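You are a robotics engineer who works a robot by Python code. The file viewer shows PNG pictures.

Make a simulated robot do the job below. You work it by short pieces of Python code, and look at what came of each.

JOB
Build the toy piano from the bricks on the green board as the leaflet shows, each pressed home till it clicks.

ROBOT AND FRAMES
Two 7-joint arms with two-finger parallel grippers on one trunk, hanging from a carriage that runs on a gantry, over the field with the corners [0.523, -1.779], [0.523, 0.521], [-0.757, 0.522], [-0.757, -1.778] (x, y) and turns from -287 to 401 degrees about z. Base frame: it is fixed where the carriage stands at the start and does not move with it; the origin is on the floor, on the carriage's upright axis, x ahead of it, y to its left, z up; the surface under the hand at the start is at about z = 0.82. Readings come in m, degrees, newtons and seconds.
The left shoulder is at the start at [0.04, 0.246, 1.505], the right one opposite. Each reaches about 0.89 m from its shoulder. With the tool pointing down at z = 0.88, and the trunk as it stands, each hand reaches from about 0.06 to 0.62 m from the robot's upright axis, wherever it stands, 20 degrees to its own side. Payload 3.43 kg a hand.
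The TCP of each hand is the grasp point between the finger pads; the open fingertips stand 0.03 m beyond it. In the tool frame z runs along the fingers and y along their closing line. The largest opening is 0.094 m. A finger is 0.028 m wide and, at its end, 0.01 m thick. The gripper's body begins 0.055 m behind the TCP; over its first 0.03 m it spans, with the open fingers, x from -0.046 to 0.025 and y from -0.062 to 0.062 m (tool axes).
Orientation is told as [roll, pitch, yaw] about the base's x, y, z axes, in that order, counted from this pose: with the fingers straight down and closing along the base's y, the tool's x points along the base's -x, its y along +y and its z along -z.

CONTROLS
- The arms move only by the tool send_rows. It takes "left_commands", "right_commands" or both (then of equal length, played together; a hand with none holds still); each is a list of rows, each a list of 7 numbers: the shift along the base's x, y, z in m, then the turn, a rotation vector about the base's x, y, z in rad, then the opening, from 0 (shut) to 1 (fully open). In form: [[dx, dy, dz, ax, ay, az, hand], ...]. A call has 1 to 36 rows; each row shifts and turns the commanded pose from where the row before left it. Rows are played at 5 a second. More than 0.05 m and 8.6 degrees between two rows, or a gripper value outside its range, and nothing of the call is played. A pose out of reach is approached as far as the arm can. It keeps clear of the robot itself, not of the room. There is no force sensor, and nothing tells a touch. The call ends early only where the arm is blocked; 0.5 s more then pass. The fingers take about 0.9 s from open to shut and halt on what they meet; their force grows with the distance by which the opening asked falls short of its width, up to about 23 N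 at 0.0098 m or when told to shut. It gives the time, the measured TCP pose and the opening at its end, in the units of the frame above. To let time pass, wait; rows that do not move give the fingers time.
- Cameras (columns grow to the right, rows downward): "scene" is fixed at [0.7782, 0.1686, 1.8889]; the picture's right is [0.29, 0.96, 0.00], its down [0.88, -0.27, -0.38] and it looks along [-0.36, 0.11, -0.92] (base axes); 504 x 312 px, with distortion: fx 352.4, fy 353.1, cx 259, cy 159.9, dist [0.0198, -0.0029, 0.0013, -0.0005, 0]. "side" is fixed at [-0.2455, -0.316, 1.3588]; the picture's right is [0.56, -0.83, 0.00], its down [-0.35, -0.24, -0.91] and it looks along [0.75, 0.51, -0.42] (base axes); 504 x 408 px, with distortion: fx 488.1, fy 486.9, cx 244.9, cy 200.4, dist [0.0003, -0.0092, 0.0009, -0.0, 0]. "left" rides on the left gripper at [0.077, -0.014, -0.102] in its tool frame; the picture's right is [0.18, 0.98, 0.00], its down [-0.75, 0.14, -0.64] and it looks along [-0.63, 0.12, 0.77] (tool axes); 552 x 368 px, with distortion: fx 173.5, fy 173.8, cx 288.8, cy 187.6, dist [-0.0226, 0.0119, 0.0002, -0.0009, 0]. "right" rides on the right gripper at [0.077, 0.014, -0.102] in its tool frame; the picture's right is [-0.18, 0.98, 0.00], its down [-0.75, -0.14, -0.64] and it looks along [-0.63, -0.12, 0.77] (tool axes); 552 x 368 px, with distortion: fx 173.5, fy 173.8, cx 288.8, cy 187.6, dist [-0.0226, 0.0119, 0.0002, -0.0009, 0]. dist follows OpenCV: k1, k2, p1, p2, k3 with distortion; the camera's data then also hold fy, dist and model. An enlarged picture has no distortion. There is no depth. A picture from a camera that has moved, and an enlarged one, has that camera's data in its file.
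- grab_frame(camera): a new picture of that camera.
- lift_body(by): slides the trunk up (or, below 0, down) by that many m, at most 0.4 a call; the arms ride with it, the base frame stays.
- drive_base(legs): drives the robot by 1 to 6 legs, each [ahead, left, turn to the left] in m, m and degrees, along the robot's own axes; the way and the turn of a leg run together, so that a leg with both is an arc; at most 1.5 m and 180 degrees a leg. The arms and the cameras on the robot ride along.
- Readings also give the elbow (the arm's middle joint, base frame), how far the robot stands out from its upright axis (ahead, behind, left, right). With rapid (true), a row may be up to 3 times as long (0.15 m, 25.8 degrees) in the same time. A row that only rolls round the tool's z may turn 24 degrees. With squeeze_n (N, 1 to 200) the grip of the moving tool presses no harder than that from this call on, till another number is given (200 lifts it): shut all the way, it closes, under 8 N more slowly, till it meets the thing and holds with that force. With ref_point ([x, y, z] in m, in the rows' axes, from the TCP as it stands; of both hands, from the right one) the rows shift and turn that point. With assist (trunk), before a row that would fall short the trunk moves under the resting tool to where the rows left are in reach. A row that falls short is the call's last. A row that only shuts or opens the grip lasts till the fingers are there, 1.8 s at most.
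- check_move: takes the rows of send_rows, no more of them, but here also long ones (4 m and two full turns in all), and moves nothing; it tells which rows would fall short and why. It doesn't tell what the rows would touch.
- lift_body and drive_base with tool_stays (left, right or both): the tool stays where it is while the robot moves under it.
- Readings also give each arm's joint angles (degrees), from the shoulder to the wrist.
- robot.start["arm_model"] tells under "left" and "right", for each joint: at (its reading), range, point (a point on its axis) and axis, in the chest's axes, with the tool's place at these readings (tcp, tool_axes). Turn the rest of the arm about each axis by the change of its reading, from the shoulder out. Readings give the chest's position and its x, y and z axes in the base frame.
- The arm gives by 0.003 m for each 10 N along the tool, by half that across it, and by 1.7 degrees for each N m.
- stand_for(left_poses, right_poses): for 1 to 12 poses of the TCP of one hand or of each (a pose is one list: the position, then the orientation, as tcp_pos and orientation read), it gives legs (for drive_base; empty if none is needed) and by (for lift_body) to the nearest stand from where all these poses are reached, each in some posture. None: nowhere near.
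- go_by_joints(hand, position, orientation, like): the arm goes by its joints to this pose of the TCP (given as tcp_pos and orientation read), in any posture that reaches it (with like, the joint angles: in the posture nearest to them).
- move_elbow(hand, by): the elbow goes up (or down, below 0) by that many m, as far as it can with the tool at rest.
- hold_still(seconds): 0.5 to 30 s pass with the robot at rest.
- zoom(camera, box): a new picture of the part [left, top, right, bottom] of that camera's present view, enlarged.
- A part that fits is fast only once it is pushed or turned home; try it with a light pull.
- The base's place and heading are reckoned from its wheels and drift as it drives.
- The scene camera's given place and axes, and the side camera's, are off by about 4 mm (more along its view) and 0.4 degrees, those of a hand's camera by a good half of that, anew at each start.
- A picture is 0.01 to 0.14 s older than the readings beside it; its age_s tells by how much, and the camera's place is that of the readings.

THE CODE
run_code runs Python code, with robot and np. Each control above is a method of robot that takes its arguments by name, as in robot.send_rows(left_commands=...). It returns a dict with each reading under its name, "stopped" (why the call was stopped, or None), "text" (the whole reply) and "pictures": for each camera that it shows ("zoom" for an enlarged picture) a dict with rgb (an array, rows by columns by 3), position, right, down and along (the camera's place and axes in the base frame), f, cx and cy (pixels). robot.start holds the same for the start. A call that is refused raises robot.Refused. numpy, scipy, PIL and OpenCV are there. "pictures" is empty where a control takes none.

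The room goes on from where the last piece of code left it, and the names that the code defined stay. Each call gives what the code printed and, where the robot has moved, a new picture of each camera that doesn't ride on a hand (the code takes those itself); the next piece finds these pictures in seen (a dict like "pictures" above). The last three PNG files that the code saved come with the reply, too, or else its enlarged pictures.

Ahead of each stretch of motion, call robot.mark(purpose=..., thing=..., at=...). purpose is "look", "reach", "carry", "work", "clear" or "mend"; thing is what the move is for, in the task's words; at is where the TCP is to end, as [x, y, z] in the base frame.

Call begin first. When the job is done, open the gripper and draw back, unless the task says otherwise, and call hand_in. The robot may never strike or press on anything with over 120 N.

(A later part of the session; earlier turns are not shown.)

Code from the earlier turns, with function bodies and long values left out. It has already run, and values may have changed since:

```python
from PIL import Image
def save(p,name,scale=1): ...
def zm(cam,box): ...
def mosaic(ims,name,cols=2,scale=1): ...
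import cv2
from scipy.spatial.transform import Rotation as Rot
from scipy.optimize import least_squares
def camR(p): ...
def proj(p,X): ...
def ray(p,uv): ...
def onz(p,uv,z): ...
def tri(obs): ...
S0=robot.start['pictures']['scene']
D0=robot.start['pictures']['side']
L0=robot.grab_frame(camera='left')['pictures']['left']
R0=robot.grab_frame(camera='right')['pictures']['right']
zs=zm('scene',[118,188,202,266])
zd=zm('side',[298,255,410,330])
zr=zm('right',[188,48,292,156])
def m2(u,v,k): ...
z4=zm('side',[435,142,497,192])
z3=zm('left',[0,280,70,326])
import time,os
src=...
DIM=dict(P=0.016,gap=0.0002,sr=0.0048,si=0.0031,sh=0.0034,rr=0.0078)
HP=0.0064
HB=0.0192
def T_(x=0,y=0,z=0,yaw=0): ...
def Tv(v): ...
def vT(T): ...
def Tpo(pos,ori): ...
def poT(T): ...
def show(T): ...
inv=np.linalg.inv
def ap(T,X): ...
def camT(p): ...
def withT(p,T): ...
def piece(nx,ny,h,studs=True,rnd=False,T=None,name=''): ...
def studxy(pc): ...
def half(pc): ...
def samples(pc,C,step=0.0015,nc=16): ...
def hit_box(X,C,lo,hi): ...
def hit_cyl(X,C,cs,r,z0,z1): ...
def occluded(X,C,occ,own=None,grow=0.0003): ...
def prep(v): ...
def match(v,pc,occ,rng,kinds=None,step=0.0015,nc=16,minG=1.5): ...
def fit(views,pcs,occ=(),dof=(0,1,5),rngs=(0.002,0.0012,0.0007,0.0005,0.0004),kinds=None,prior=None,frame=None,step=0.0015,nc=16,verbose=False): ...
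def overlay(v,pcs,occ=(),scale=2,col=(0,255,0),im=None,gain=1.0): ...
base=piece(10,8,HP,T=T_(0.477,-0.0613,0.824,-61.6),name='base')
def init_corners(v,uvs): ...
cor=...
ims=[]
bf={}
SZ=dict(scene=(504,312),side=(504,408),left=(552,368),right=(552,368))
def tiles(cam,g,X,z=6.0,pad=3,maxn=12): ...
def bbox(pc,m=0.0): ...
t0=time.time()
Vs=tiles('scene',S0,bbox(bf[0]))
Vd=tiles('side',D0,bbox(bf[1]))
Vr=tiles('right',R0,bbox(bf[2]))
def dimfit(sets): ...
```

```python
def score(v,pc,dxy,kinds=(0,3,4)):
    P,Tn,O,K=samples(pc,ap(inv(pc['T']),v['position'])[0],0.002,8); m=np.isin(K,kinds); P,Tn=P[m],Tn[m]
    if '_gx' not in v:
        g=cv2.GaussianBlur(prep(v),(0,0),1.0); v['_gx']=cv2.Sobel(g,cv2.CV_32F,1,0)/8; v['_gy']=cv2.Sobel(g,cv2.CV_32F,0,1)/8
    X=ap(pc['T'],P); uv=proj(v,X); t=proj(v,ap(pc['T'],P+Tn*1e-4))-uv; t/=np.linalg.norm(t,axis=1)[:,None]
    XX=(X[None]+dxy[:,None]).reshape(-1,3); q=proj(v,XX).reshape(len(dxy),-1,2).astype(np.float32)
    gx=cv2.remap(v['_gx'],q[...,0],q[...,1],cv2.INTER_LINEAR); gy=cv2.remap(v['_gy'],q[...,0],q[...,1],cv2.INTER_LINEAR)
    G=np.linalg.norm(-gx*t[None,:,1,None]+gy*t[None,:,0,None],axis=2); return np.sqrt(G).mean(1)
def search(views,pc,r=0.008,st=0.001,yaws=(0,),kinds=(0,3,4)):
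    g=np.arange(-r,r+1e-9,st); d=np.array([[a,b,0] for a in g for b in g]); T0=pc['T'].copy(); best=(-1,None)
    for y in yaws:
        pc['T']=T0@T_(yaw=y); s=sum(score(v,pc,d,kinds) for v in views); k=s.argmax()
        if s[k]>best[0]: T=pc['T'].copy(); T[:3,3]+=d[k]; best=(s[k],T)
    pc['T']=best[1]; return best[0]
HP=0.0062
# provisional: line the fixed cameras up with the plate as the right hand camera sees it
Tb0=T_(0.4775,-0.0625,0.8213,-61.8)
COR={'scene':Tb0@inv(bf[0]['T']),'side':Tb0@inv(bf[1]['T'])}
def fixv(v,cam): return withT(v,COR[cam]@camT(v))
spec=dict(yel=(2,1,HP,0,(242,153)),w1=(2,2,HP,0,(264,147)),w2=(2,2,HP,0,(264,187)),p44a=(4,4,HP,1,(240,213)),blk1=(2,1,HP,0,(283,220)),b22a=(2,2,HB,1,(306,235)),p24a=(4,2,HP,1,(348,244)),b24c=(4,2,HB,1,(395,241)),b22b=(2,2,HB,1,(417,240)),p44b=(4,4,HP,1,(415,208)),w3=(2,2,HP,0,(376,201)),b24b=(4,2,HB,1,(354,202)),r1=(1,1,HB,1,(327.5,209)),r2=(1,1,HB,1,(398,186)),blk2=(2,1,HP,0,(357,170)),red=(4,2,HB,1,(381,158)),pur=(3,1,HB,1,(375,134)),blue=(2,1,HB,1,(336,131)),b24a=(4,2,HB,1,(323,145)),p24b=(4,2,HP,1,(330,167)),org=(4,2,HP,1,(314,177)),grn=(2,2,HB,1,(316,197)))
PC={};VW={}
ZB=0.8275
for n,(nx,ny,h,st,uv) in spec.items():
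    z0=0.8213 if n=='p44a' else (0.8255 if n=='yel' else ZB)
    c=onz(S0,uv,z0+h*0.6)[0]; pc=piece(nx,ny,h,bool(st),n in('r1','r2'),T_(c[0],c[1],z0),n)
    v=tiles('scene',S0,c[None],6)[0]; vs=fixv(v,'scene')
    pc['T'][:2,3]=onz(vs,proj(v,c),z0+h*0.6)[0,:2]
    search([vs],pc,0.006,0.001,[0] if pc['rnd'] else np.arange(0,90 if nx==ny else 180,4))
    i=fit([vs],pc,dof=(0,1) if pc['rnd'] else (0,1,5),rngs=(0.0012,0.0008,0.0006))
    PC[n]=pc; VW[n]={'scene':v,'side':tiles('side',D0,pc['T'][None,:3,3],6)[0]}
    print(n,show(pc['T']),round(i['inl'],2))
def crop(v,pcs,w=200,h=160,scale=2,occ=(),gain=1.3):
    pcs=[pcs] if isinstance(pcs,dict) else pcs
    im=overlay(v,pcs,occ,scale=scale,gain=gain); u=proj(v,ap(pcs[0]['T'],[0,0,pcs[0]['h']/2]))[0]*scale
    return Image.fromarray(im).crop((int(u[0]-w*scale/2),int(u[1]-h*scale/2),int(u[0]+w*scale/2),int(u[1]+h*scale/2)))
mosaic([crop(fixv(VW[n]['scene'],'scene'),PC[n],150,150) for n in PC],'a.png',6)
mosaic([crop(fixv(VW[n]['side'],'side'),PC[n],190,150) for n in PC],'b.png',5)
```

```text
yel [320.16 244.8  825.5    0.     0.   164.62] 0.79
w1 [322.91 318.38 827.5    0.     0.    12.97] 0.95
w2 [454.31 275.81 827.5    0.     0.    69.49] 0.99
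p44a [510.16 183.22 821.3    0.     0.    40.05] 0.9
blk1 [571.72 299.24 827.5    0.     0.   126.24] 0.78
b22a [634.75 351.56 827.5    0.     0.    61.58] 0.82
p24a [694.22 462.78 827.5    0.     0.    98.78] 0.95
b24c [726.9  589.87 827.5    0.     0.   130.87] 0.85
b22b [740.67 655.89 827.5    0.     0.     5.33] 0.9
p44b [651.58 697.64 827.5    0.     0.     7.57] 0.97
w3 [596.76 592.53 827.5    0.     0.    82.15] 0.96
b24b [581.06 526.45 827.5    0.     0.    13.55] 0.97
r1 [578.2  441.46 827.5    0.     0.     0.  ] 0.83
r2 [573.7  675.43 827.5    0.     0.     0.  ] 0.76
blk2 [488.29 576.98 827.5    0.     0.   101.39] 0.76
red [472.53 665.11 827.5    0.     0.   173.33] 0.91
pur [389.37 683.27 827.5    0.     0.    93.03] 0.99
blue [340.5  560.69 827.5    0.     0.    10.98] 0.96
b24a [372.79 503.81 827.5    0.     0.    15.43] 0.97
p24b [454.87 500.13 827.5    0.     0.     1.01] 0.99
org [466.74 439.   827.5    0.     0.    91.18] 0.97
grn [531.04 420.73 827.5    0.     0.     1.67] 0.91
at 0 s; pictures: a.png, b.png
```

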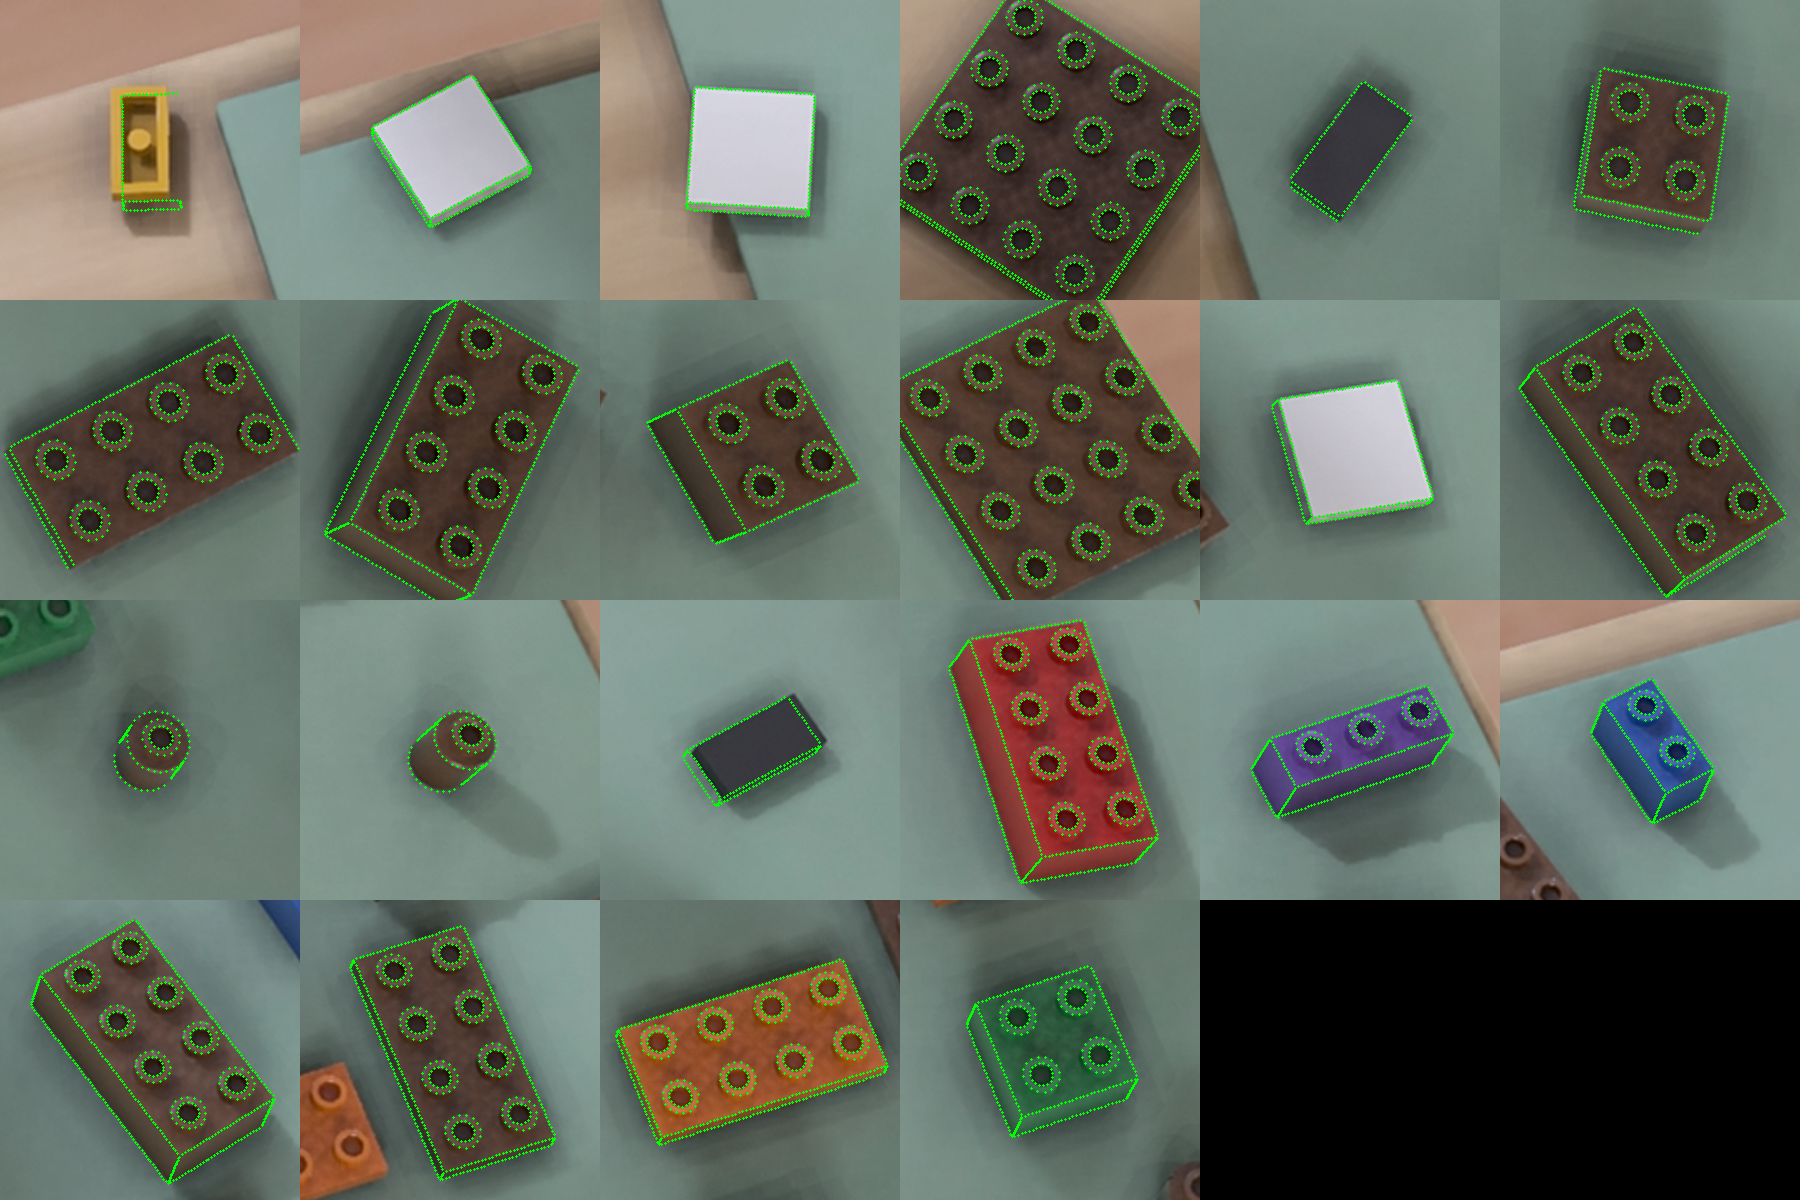

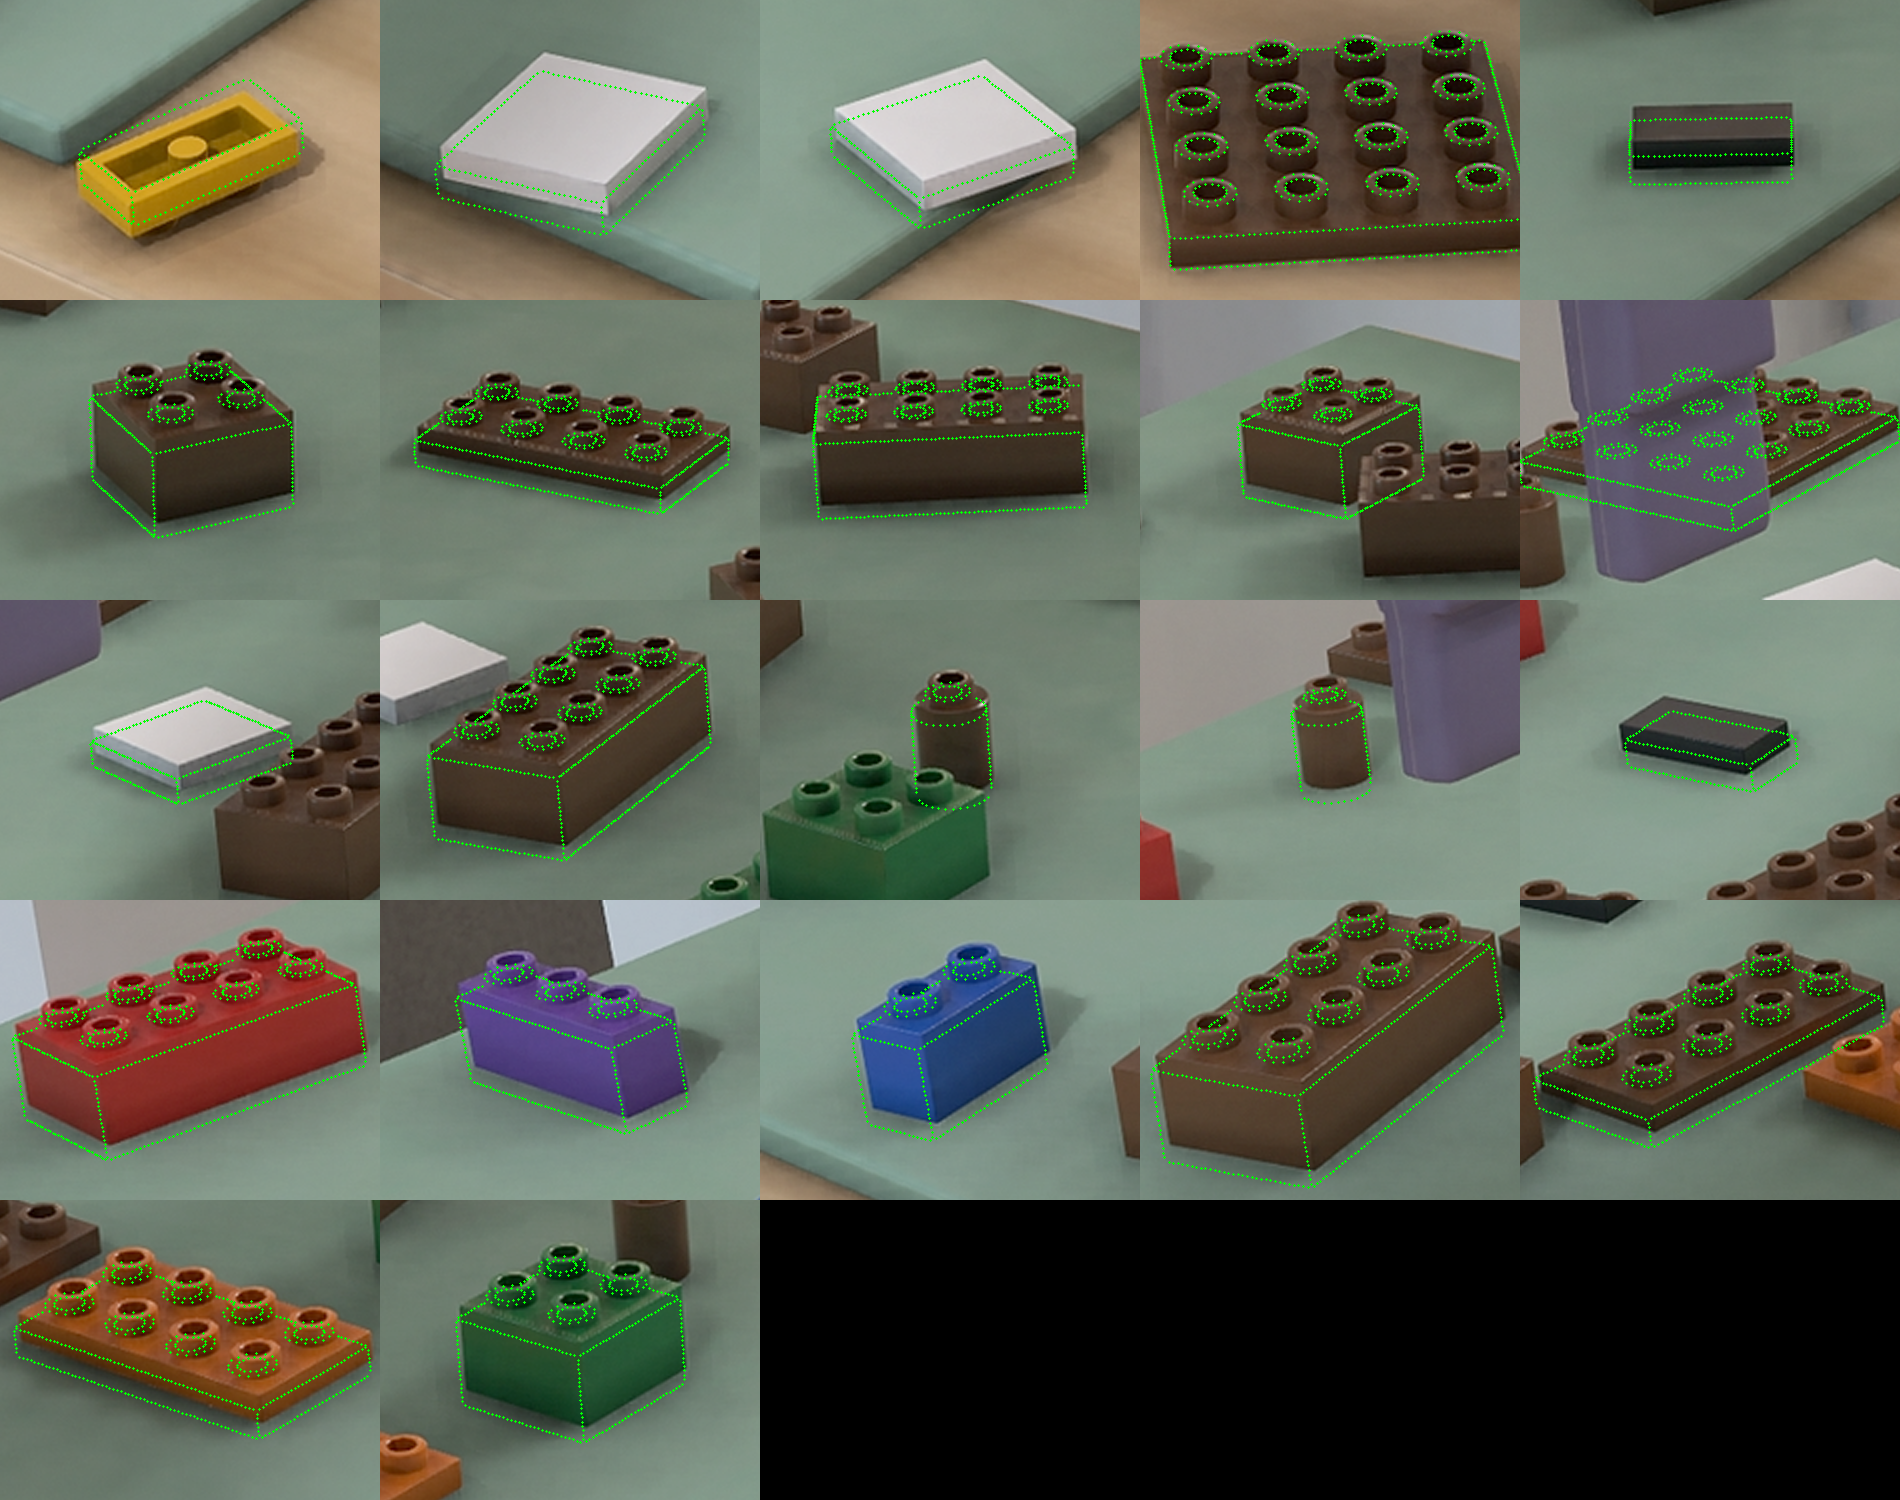

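```python
for n,pc in PC.items():
    vs,vd=fixv(VW[n]['scene'],'scene'),fixv(VW[n]['side'],'side')
    if n not in('p44a','yel'):
        pc['T'][:3,3]=onz(vs,proj(vs,pc['T'][:3,3]),0.8305)[0]
    if n=='yel': pc['T'][:2,3]+=[-0.002,-0.003]
    if n=='blk2': pc['T'][:2,3]+=[-0.001,0.0015]
for n,pc in PC.items():
    vs,vd=fixv(VW[n]['scene'],'scene'),fixv(VW[n]['side'],'side')
    i=fit([vs] if n=='p44b' else [vs,vd],pc,occ=list(PC.values()),dof=(0,1,2) if pc['rnd'] else ((0,1,5) if n=='p44b' else (0,1,2,5)),rngs=(0.002,0.0012,0.0008,0.0006))
    s=''
    if n!='p44b':
        m=i['M'][1]; r=((m['uv']-proj(vd,ap(pc['T'],m['P'])))*m['n']).sum(1)*np.linalg.norm(pc['T'][:3,3]-vd['position'])/vd['f']*1000
        s=[(k,float(np.median(r[m['K']==k]).round(2))) for k in range(5) if (m['K']==k).any()]
    print(n,show(pc['T']),round(i['inl'],2),s)
mosaic([crop(fixv(VW[n]['side'],'side'),PC[n],190,150,3) for n in ['yel','w2','p44a','b24b','r2','blue','org','blk2','red']],'b.png',3)
```

```text
yel [317.07 242.46 825.86   0.     0.   164.78] 0.84 [(0, -0.01), (1, -0.07), (2, -0.1)]
w1 [324.2  318.07 830.67   0.     0.    12.91] 0.9 [(0, -0.02), (1, -0.15), (2, -0.12)]
w2 [455.27 275.51 830.71   0.     0.    69.47] 0.99 [(0, -0.02), (1, -0.07), (2, -0.14)]
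p44a [510.22 183.25 821.57   0.     0.    40.04] 0.9 [(0, -0.16), (1, -0.05), (2, -0.11), (3, 0.02), (4, -0.02)]
blk1 [572.28 298.95 830.75   0.     0.   126.45] 0.94 [(0, -0.1), (1, -0.09), (2, -0.11)]
b22a [635.15 351.08 830.55   0.     0.    61.37] 0.84 [(0, -0.11), (1, -0.19), (2, -0.12), (3, 0.01), (4, -0.13)]
p24a [694.48 461.86 830.92   0.     0.    98.76] 0.87 [(0, 0.02), (1, -0.13), (2, -0.08), (3, -0.04), (4, -0.19)]
b24c [727.03 588.53 830.94   0.     0.   130.85] 0.78 [(0, -0.01), (1, -0.28), (2, 0.27), (3, 0.02), (4, -0.26)]
b22b [740.71 654.44 830.84   0.     0.     5.32] 0.82 [(0, 0.06), (1, -0.28), (2, 0.03), (3, -0.02), (4, -0.18)]
p44b [651.92 696.16 830.5    0.     0.     7.59] 0.95 
w3 [597.28 591.3  830.86   0.     0.    82.11] 0.9 [(0, -0.0), (1, -0.05), (2, 0.29)]
b24b [581.58 525.48 830.57   0.     0.    13.51] 0.82 [(0, 0.03), (1, -0.57), (2, -0.08), (3, 0.04), (4, -0.15)]
r1 [578.75 440.74 830.26   0.     0.     0.  ] 0.77 [(0, 0.03), (1, -0.7), (2, -0.31), (3, 0.02), (4, -0.21)]
r2 [573.9  674.41 830.9    0.     0.     0.  ] 0.59 [(0, -0.36), (1, -0.23), (2, -0.31), (3, -0.11), (4, 0.01)]
blk2 [488.61 578.41 830.71   0.     0.   101.56] 0.83 [(0, -0.06), (1, -0.14), (2, -0.03)]
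red [473.2  664.05 830.61   0.     0.   173.26] 0.67 [(0, -0.04), (1, -0.44), (2, 0.07), (3, 0.05), (4, -0.09)]
pur [390.44 681.87 830.66   0.     0.    93.19] 0.76 [(0, -0.11), (1, -0.03), (2, 0.54), (3, 0.06), (4, -0.03)]
blue [341.59 559.78 830.53   0.     0.    10.26] 0.75 [(0, -0.02), (1, -0.53), (2, -0.04), (3, -0.06), (4, -0.09)]
b24a [373.81 503.05 830.45   0.     0.    15.38] 0.81 [(0, 0.06), (1, -0.57), (2, -0.03), (3, 0.02), (4, -0.06)]
p24b [455.77 499.21 830.7    0.     0.     0.97] 0.9 [(0, 0.03), (1, -0.29), (2, -0.11), (3, 0.05), (4, -0.08)]
org [467.61 438.28 830.64   0.     0.    91.2 ] 0.91 [(0, 0.14), (1, -0.15), (2, -0.01), (3, 0.05), (4, -0.07)]
grn [531.71 420.07 830.47   0.     0.     1.71] 0.82 [(0, -0.0), (1, -0.38), (2, -0.21), (3, -0.01), (4, -0.15)]
at 0 s; pictures: b.png
```

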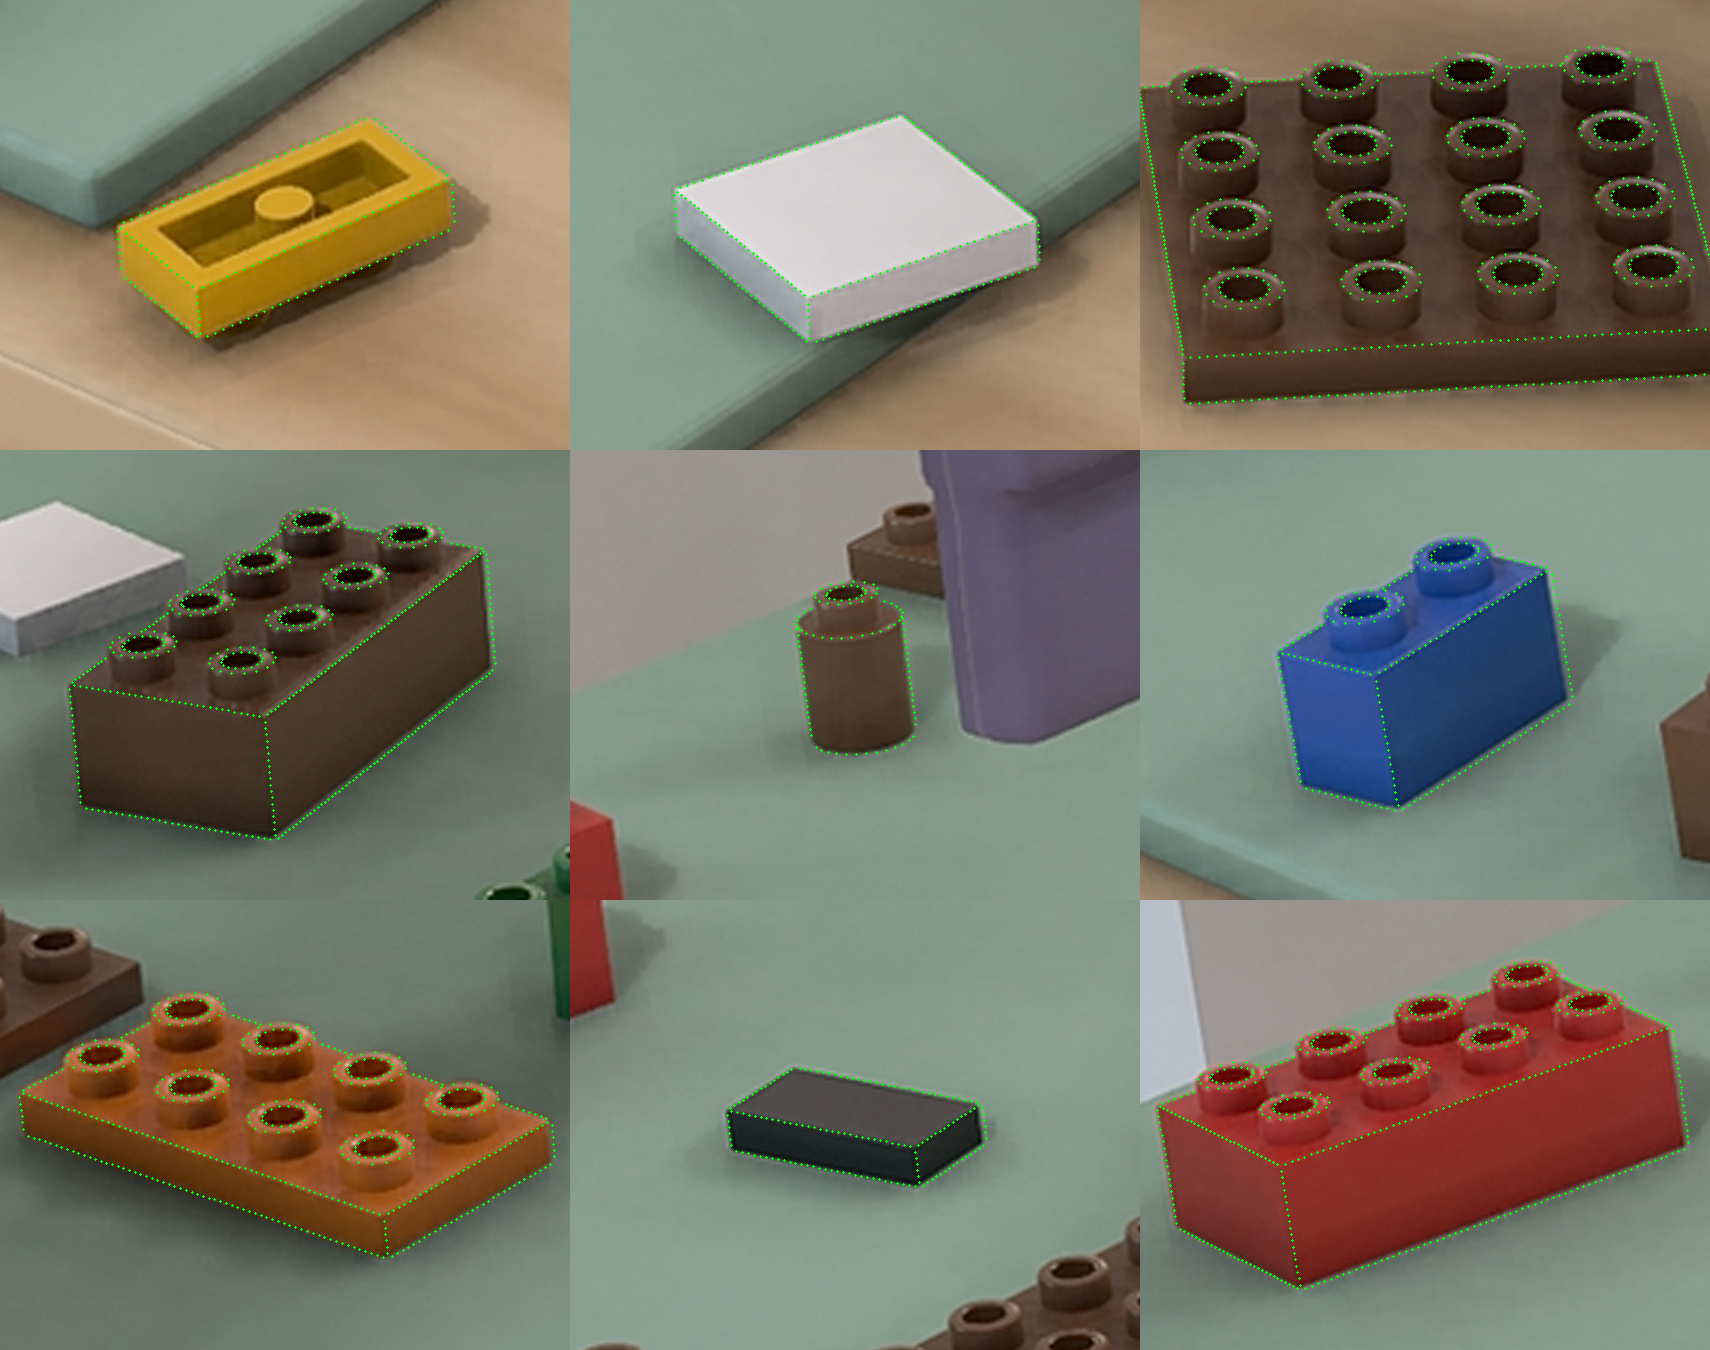

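```python
HP=0.0060;HB=0.0188; DIM['gap']=0.00025; DIM['rr']=0.0076
for pc in list(PC.values())+list(bf.values()):
    h=HP if pc['h']<0.01 else HB; pc['T']=pc['T']@T_(z=pc['h']-h); pc['h']=h
st=robot.start
TL=Tpo(st['left_tcp_pos'],st['left_orientation']); TR=Tpo(st['right_tcp_pos'],st['right_orientation'])
def drawbox(v,T,lo,hi,im=None,scale=2,col=(0,255,0)):
    if im is None: im=cv2.resize((255*(v['rgb']/255.)**(1/1.4)).astype(np.uint8),None,fx=scale,fy=scale,interpolation=cv2.INTER_CUBIC)
    c=np.array([[x,y,z] for x in(lo[0],hi[0]) for y in (lo[1],hi[1]) for z in(lo[2],hi[2])]); u=(proj(v,ap(T,c))+.5)*scale-.5
    for a in range(8):
        for b in (1,2,4):
            if not a&b: cv2.line(im,tuple(np.round(u[a]).astype(int)),tuple(np.round(u[a|b]).astype(int)),col,1,cv2.LINE_AA)
    return im
def fing(v,T,op,scale=2):
    im=drawbox(v,T,[-.014,op/2,0],[.014,op/2+.01,.03],None,scale); return drawbox(v,T,[-.014,-op/2-.01,0],[.014,-op/2,.03],im,scale)
a=zm('side',[62,115,146,183]); b=zm('side',[235,75,319,143]); c=zm('left',[160,120,252,181]); d=zm('left',[320,140,412,201])
mosaic([fing(fixv(a,'side'),TL,0.094,2),fing(fixv(b,'side'),TR,0.094,2)],'a.png',2)
mosaic([fing(c,TL,0.094,2),fing(d,TL,0.094,2)],'b.png',2)
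FV0=dict(sl=a,sr=b,l1=c,l2=d,r1=zm('right',[185,140,277,201]),r2=zm('right',[315,120,407,181]))
mosaic([fing(FV0['r1'],TR,0.094,2),fing(FV0['r2'],TR,0.094,2)],'c.png',2)
```

```text
at 0 s; pictures: none, as the robot has not moved
```

```python
print(os.getcwd(), [(f,os.path.getmtime(f)) for f in os.listdir('.')])
mosaic([fing(fixv(FV0['sl'],'side'),TL,0.094,2),fing(fixv(FV0['sr'],'side'),TR,0.094,2)],'f1.png',2)
mosaic([fing(FV0['l1'],TL,0.094,2),fing(FV0['l2'],TL,0.094,2)],'f2.png',2)
mosaic([fing(FV0['r1'],TR,0.094,2),fing(FV0['r2'],TR,0.094,2)],'f3.png',2)
```

```text
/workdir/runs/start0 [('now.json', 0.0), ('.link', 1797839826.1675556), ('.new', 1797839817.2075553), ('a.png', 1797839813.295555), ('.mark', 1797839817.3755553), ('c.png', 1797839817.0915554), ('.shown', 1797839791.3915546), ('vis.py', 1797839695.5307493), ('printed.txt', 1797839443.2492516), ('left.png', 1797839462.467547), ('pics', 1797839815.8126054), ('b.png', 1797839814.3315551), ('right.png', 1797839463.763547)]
at 0 s; pictures: none, as the robot has not moved
```

View /workdir/runs/start0/f1.png

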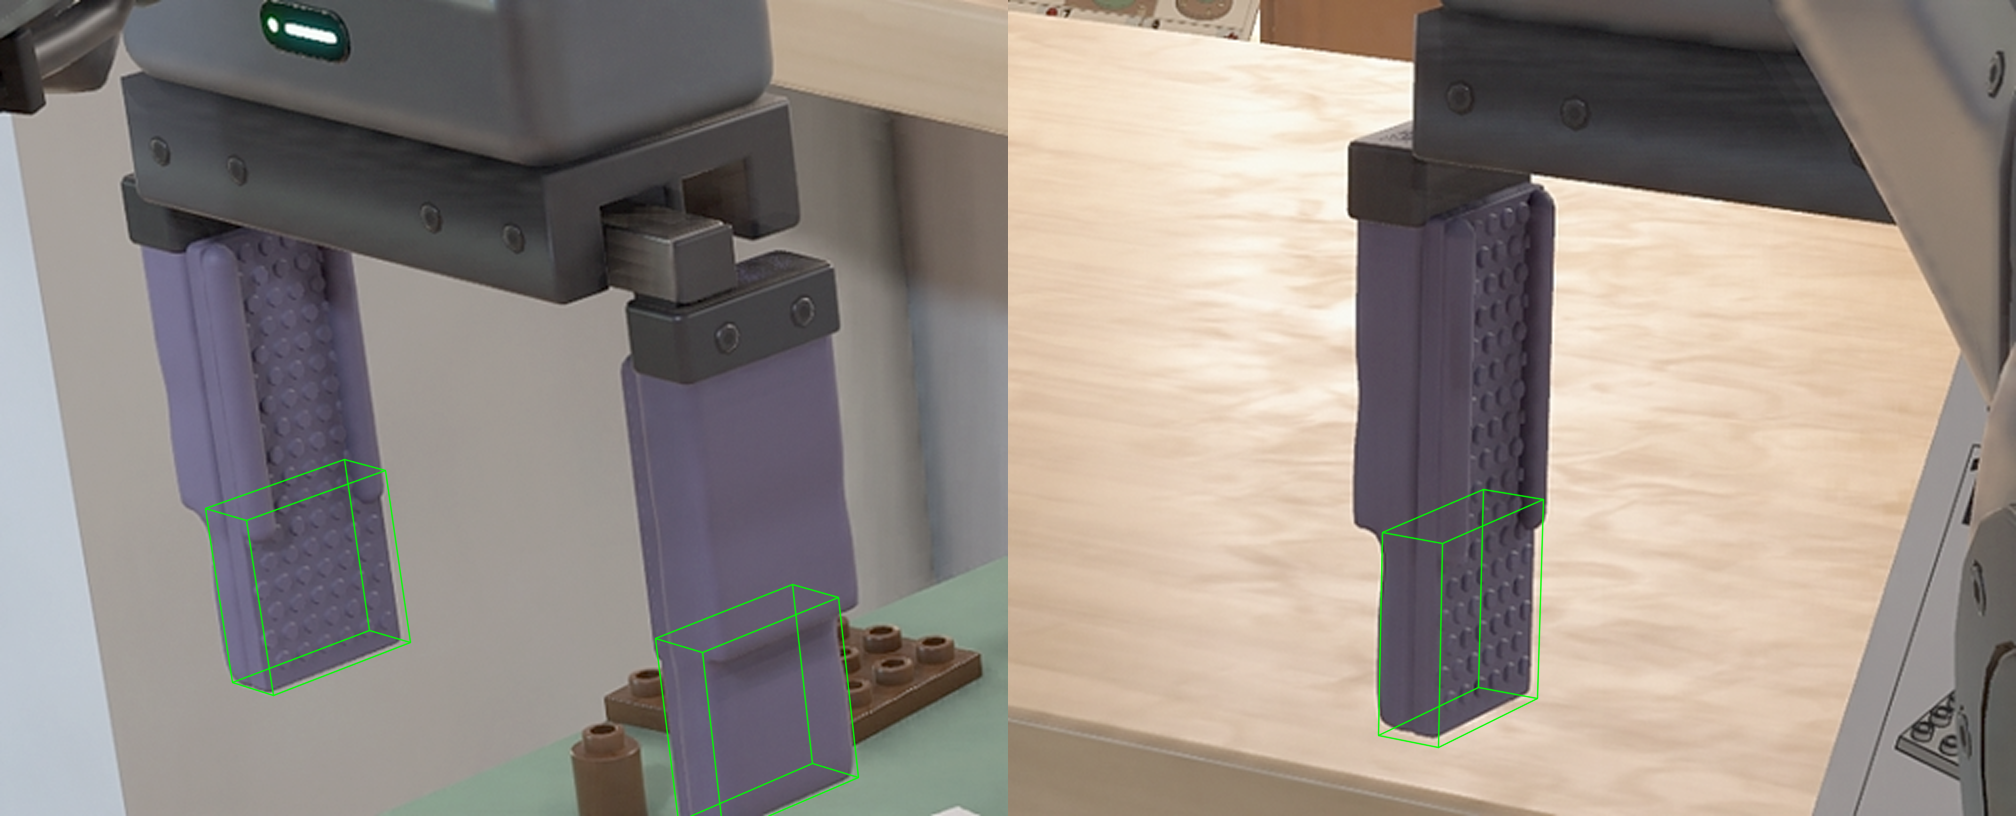

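View /workdir/runs/start0/f2.png

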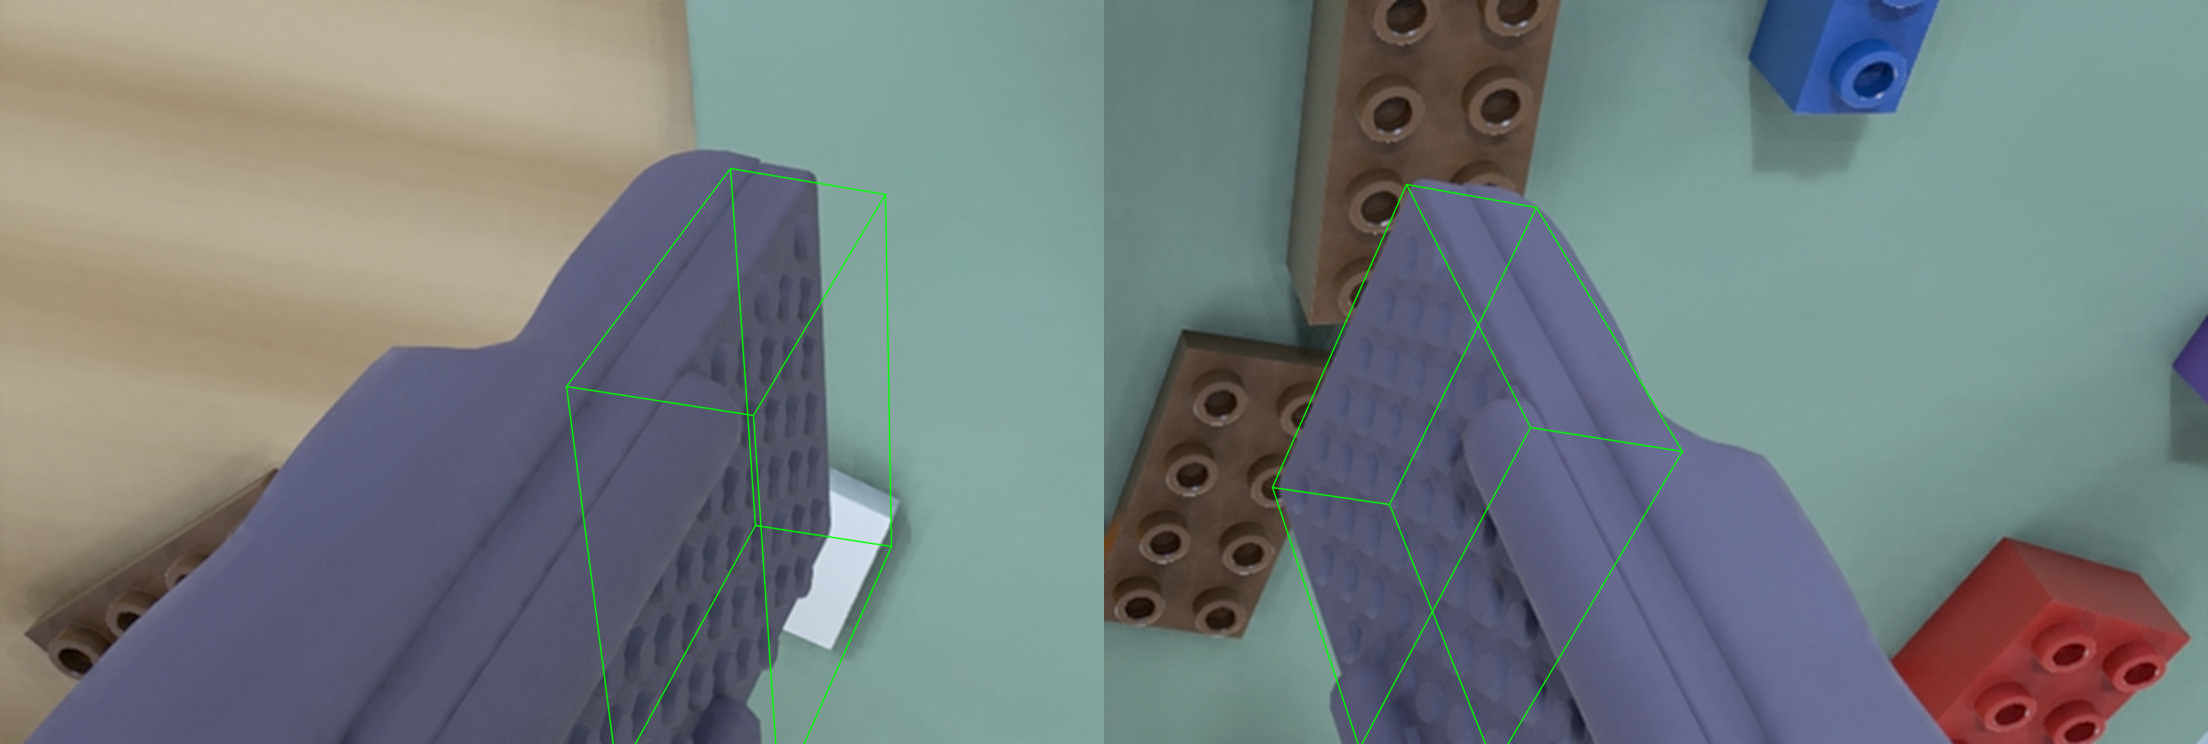

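```python
AM=robot.start['arm_model']
def fk(h,q,full=False):
    m=AM[h]; T=np.eye(4); pts=[]
    for k in range(7):
        a=np.array(m['axis'][k]); a/=np.linalg.norm(a); p=np.array(m['point'][k]); pts.append(ap(T,p)[0])
        R=cv2.Rodrigues(a*np.radians(q[k]-m['at'][k]))[0]; S=np.eye(4); S[:3,:3]=R; S[:3,3]=p-R@p; T=T@S
    E=np.eye(4); E[:3,:3]=np.array(m['tool_axes']).T; E[:3,3]=m['tcp']
    return (T@E,np.array(pts)) if full else T@E
def ik(h,Tc,q0=None,marg=8):
    rg=np.array(AM[h]['range']); q0=np.array(AM[h]['at'] if q0 is None else q0,float); mid=rg.mean(1); hw=(rg[:,1]-rg[:,0])/2
    def f(q):
        T=fk(h,q); return np.r_[(T[:3,3]-Tc[:3,3])*1000,cv2.Rodrigues(T[:3,:3].T@Tc[:3,:3])[0].ravel()*300,0.01*np.maximum(0,25-(hw-abs(q-mid))),0.001*(q-q0)]
    r=least_squares(f,np.clip(q0,rg[:,0]+1,rg[:,1]-1),bounds=(rg[:,0],rg[:,1]),max_nfev=60); return r.x,np.linalg.norm(r.fun[:6]),(hw-abs(r.x-mid)).min()
PSI=dict(r1=-20,r2=0,b24a=15.4,b24b=13.5,b24c=-49.1,p44a=-50,p44b=7.6,w1=-77,w2=-20.5,w3=-7.9,blk1=36.4,blk2=11.6,b22a=-28.6,b22b=5.3,p24a=-81.2,p24b=1,blue=10.3,pur=-86.8,red=-6.7)
poses={n:Tpo([*PC[n]['T'][:2,3],0.862],[0,0,PSI[n]]) for n in PSI}
poses['pl_far']=Tpo([0.515,-0.115,0.855],[0,0,-61.8]); poses['pl_near']=Tpo([0.44,-0.02,0.96],[0,0,-61.8]); poses['w1hi']=Tpo([0.324,0.318,0.95],[0,0,-77])
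keys=['b22b','p44b','b24c','p24a','pur','blue','w1','w1hi','pl_far','pl_near','blk1','p44a']
print(robot.stand_for(left_poses=[list(map(float,np.r_[poT(poses[k])])) for k in keys])['text'])
for cand in [(0.05,0.15,1.35,-30),(0.15,0.12,1.35,0),(0.10,0.13,1.38,-15),(0.13,0.15,1.40,-15)]:
    C=T_(*cand); print(cand)
    for k in keys:
        q,e,m=ik('left',inv(C)@poses[k]); print('  ',k,q.round(0),round(e,1),round(m))
```

```text
legs: [[0.45, 0.075, 0.0]]
by: -0.1
(0.05, 0.15, 1.35, -30)
   b22b [ 28.  38.  51.  36.   5. -81. -30.] 0.0 34
   p44b [ 14.  30.  62.  58.  16. -90. -45.] 0.0 25
   b24c [ 21.  27.  51.  56.  -3. -90. -72.] 0.0 25
   p24a [ 15.  13.  46.  78. -15. -97. -83.] 0.0 18
   pur [   3.   -1.   97.  102.  -15. -102. -139.] 0.0 13
   blue [ -20.  -16.   61.  120.   53. -102.  -74.] 0.0 7
   w1 [-48. -16.  15. 136.  -9. -86. -60.] 0.0 7
   w1hi [ -41.  -23.   21.  144.  -17. -101.  -61.] 33.2 0
   pl_far [ 26. -13. -24.  63.   6. -91. -11.] 0.0 10
   pl_near [   9.   -5.  -27.  105.    0. -115.   -4.] 2.4 0
   blk1 [  -5.    4.   15.  105.   23. -102.   30.] 0.0 13
   p44a [  -8.   -1.    3.  110.   -3. -102.  -20.] 0.0 13
(0.15, 0.12, 1.35, 0)
   b22b [ 44.  20.  20.  33.   2. -80. -24.] 0.0 31
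   p44b [ 27.  18.  31.  59.   1. -91. -29.] 0.0 24
   b24c [ 33.  13.  19.  53.  -4. -89. -68.] 0.0 26
   p24a [ 21.   4.  12.  75. -10. -96. -84.] 0.0 19
   pur [   4.   -4.   67.  104.  -24. -102. -130.] 0.0 13
   blue [-23. -12.  36. 123.  29. -99. -56.] 0.0 11
   w1 [-44.   7.  -7. 134. -18. -89. -49.] 0.0 10
   w1hi [ -41.  -23.    9.  144.  -51. -105.  -49.] 18.8 0
   pl_far [ 20. -23. -51.  61. -17. -88.   9.] 23.6 0
   pl_near [  11.  -11.  -60.   99.    9. -114.  -10.] 0.0 1
   blk1 [   0.    3.  -15.  102.   14. -102.   38.] 0.0 13
   p44a [  -5.   -2.  -23.  105.  -18. -102.   -9.] 0.0 13
(0.1, 0.13, 1.38, -15)
   b22b [ 40.  31.  33.  25.   5. -74. -29.] 0.0 23
   p44b [ 22.  24.  47.  54.   9. -86. -38.] 0.0 29
   b24c [ 28.  21.  34.  50.  -6. -84. -67.] 0.0 31
   p24a [ 17.   9.  28.  72. -14. -92. -82.] 0.0 23
   pur [   4.   -3.   84.   99.  -31.  -98. -126.] 0.0 17
   blue [-19. -14.  48. 117.  53. -96. -76.] 0.0 9
   w1 [-46.  -1.   3. 130. -19. -83. -46.] 0.0 14
   w1hi [-44. -23.  16. 144. -38. -97. -51.] 2.9 0
   pl_far [ 29. -19. -36.  49. -23. -83.  16.] 0.0 4
   pl_near [   7.   -9.  -39.   99.   -7. -110.    0.] 0.0 5
   blk1 [ -3.   3.  -1.  99.  23. -97.  30.] 0.0 18
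   p44a [ -7.   0. -11. 103. -10. -97. -14.] 0.0 18
(0.13, 0.15, 1.4, -15)
   b22b [ 30.  24.  38.  42.   8. -79. -31.] 0.0 36
   p44b [ 16.  19.  49.  62.  10. -87. -38.] 0.0 28
   b24c [ 21.  17.  35.  59.  -8. -85. -65.] 0.0 30
   p24a [ 12.   6.  28.  77. -16. -91. -78.] 0.0 24
   pur [   1.   -8.   86.  101.  -29.  -94. -129.] 0.0 15
   blue [-16. -22.  53. 117.  56. -90. -87.] 0.0 1
   w1 [-46.  16.  -7. 127. -30. -78. -16.] 0.0 17
   w1hi [-53.   5.  -4. 143. -17. -90. -39.] 0.0 1
   pl_far [ 32. -22. -42.  40. -31. -76.  29.] 0.0 1
   pl_near [   7.   -8.  -46.   96.   -3. -107.    3.] 0.0 8
   blk1 [ -7.   2.  -5. 100.  25. -94.  31.] 0.0 21
   p44a [ -9.   1. -15. 102. -18. -94.  -2.] 0.0 21
at 0 s; pictures: scene, side
```

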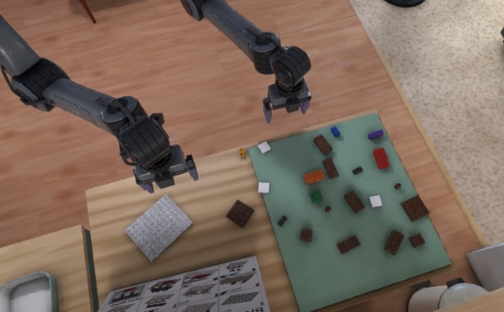

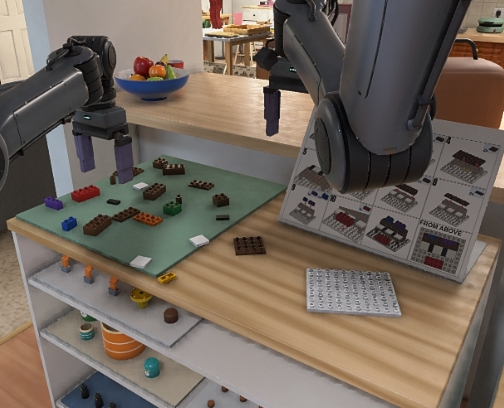

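```python
poses['yel']=Tpo([0.317,0.2425,0.853],[0,0,-15.2]); poses['w1hi']=Tpo([0.324,0.318,0.92],[0,0,-77]); poses['pl_near']=Tpo([0.46,-0.02,0.95],[0,0,-61.8])
keys=['b22b','p24a','pur','blue','w1','w1hi','pl_far','pl_near','yel']
def Tax(p,z,x):
    z=np.array(z,float);z/=np.linalg.norm(z);x=np.array(x,float);x-=z*(x@z);x/=np.linalg.norm(x);T=np.eye(4);T[:3,:3]=np.c_[x,np.cross(z,x),z];T[:3,3]=p;return T
t0=time.time()
for sh in [(0.17,0.32),(0.20,0.32),(0.19,0.28),(0.22,0.30)]:
  for z in (1.35,1.39):
    for hd in (-25,-35):
        b=np.array(sh)-T_(yaw=hd)[:2,:2]@[0.04,0.246]; C=T_(*b,z,hd); o=[ik('left',inv(C)@poses[k]) for k in keys]
        print(sh,z,hd,b.round(3),[(round(m) if e<0.5 else -round(e)) for q,e,m in o],'elb',round(o[0][0][3]))
print(time.time()-t0)
```

```text
(0.17, 0.32) 1.35 -25 [0.03  0.114] [-20, 22, 14, 12, 11, 2, 11, 2, 13] elb 10
(0.17, 0.32) 1.35 -35 [-0.004  0.141] [-20, 22, 14, 10, 5, 2, 15, 2, 13] elb 10
(0.17, 0.32) 1.39 -25 [0.03  0.114] [-35, 29, 20, 13, 7, 8, 12, 7, 20] elb 10
(0.17, 0.32) 1.39 -35 [-0.004  0.141] [-35, 29, 20, 13, 4, 7, 16, 8, 20] elb 10
(0.2, 0.32) 1.35 -25 [0.06  0.114] [13, 19, 13, 10, 5, -6, 11, 1, 11] elb 15
(0.2, 0.32) 1.35 -35 [0.026 0.141] [13, 19, 14, 8, 6, 0, 15, 1, 11] elb 15
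(0.2, 0.32) 1.39 -25 [0.06  0.114] [-15, 26, 20, 11, 5, 5, 12, 7, 18] elb 10
(0.2, 0.32) 1.39 -35 [0.026 0.141] [-15, 26, 20, 10, 0, 5, 16, 7, 18] elb 10
(0.19, 0.28) 1.35 -25 [0.05  0.074] [-23, 21, 15, 12, 1, 0, 14, 0, 10] elb 10
(0.19, 0.28) 1.35 -35 [0.016 0.101] [-23, 21, 15, 12, 1, 0, 17, 0, 10] elb 10
(0.19, 0.28) 1.39 -25 [0.05  0.074] [-38, 28, 21, 15, 0, 2, 15, 6, 17] elb 10
(0.19, 0.28) 1.39 -35 [0.016 0.101] [-38, 28, 21, 14, 0, 2, 18, 6, 11] elb 10
(0.22, 0.3) 1.35 -25 [0.08  0.094] [23, 18, 14, 10, 1, -7, 13, 0, 9] elb 25
(0.22, 0.3) 1.35 -35 [0.046 0.121] [23, 18, 14, 9, 8, -7, 16, 0, 9] elb 25
(0.22, 0.3) 1.39 -25 [0.08  0.094] [-10, 25, 20, 12, 0, 2, 14, 6, 16] elb 10
(0.22, 0.3) 1.39 -35 [0.046 0.121] [-10, 25, 20, 11, 0, 2, 17, 6, 17] elb 10
8.582418203353882
at 0 s; pictures: none, as the robot has not moved
```

```python
base=piece(10,8,HP,T=Tb0@T_(z=0.0004),name='base'); ALL=dict(PC); ALL['base']=base
def finger_occ(T,op,m=0.003):
    o=[]
    for s in(-1,1):
        for (t,z1,mm) in ((0.0125,0.03+m*0.5,m),(0.021,0.003,m+0.003)):
            y=sorted([s*(op/2-mm),s*(op/2+t+m)]); o.append(dict(T=T,lo=[-.014-m,y[0],-0.06],hi=[.014+m,y[1],z1]))
    o.append(dict(T=T,lo=[-.048,-.066,-.2],hi=[.028,.066,-0.052])); return o
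def visible(g,pc,occ,cam):
    X=ap(pc['T'],[0,0,pc['h']]); u=proj(g,X)[0]; W,H=SZ[cam]
    return (X[0]-g['position'])@g['along']>0 and 8<u[0]<W-8 and 8<u[1]<H-8 and not occluded(X,g['position'],occ)[0]
OC0={'left':finger_occ(TL,0.094),'right':finger_occ(TR,0.094)}
HV={}
for cam,g in(('left',L0),('right',R0)):
    HV[cam]={}
    for n,pc in PC.items():
        if visible(g,pc,OC0[cam],cam): HV[cam][n]=tiles(cam,g,ap(pc['T'],[0,0,pc['h']]))[0]
    print(cam,list(HV[cam]))
HV['left']['base']=tiles('left',L0,ap(base['T'],[[-0.05,0,0.01]]))[0]
ims=[crop(HV[c][n],ALL[n],200,160,1.5) for c in HV for n in HV[c]]
mosaic(ims,'a.png',6)
```

```text
left ['yel', 'w1', 'pur', 'blue', 'p24b', 'org']
right ['w2', 'p44a', 'blk1', 'b22a', 'p24a', 'b24c', 'b22b', 'b24b', 'r1', 'org', 'grn']
at 0 s; pictures: a.png
```

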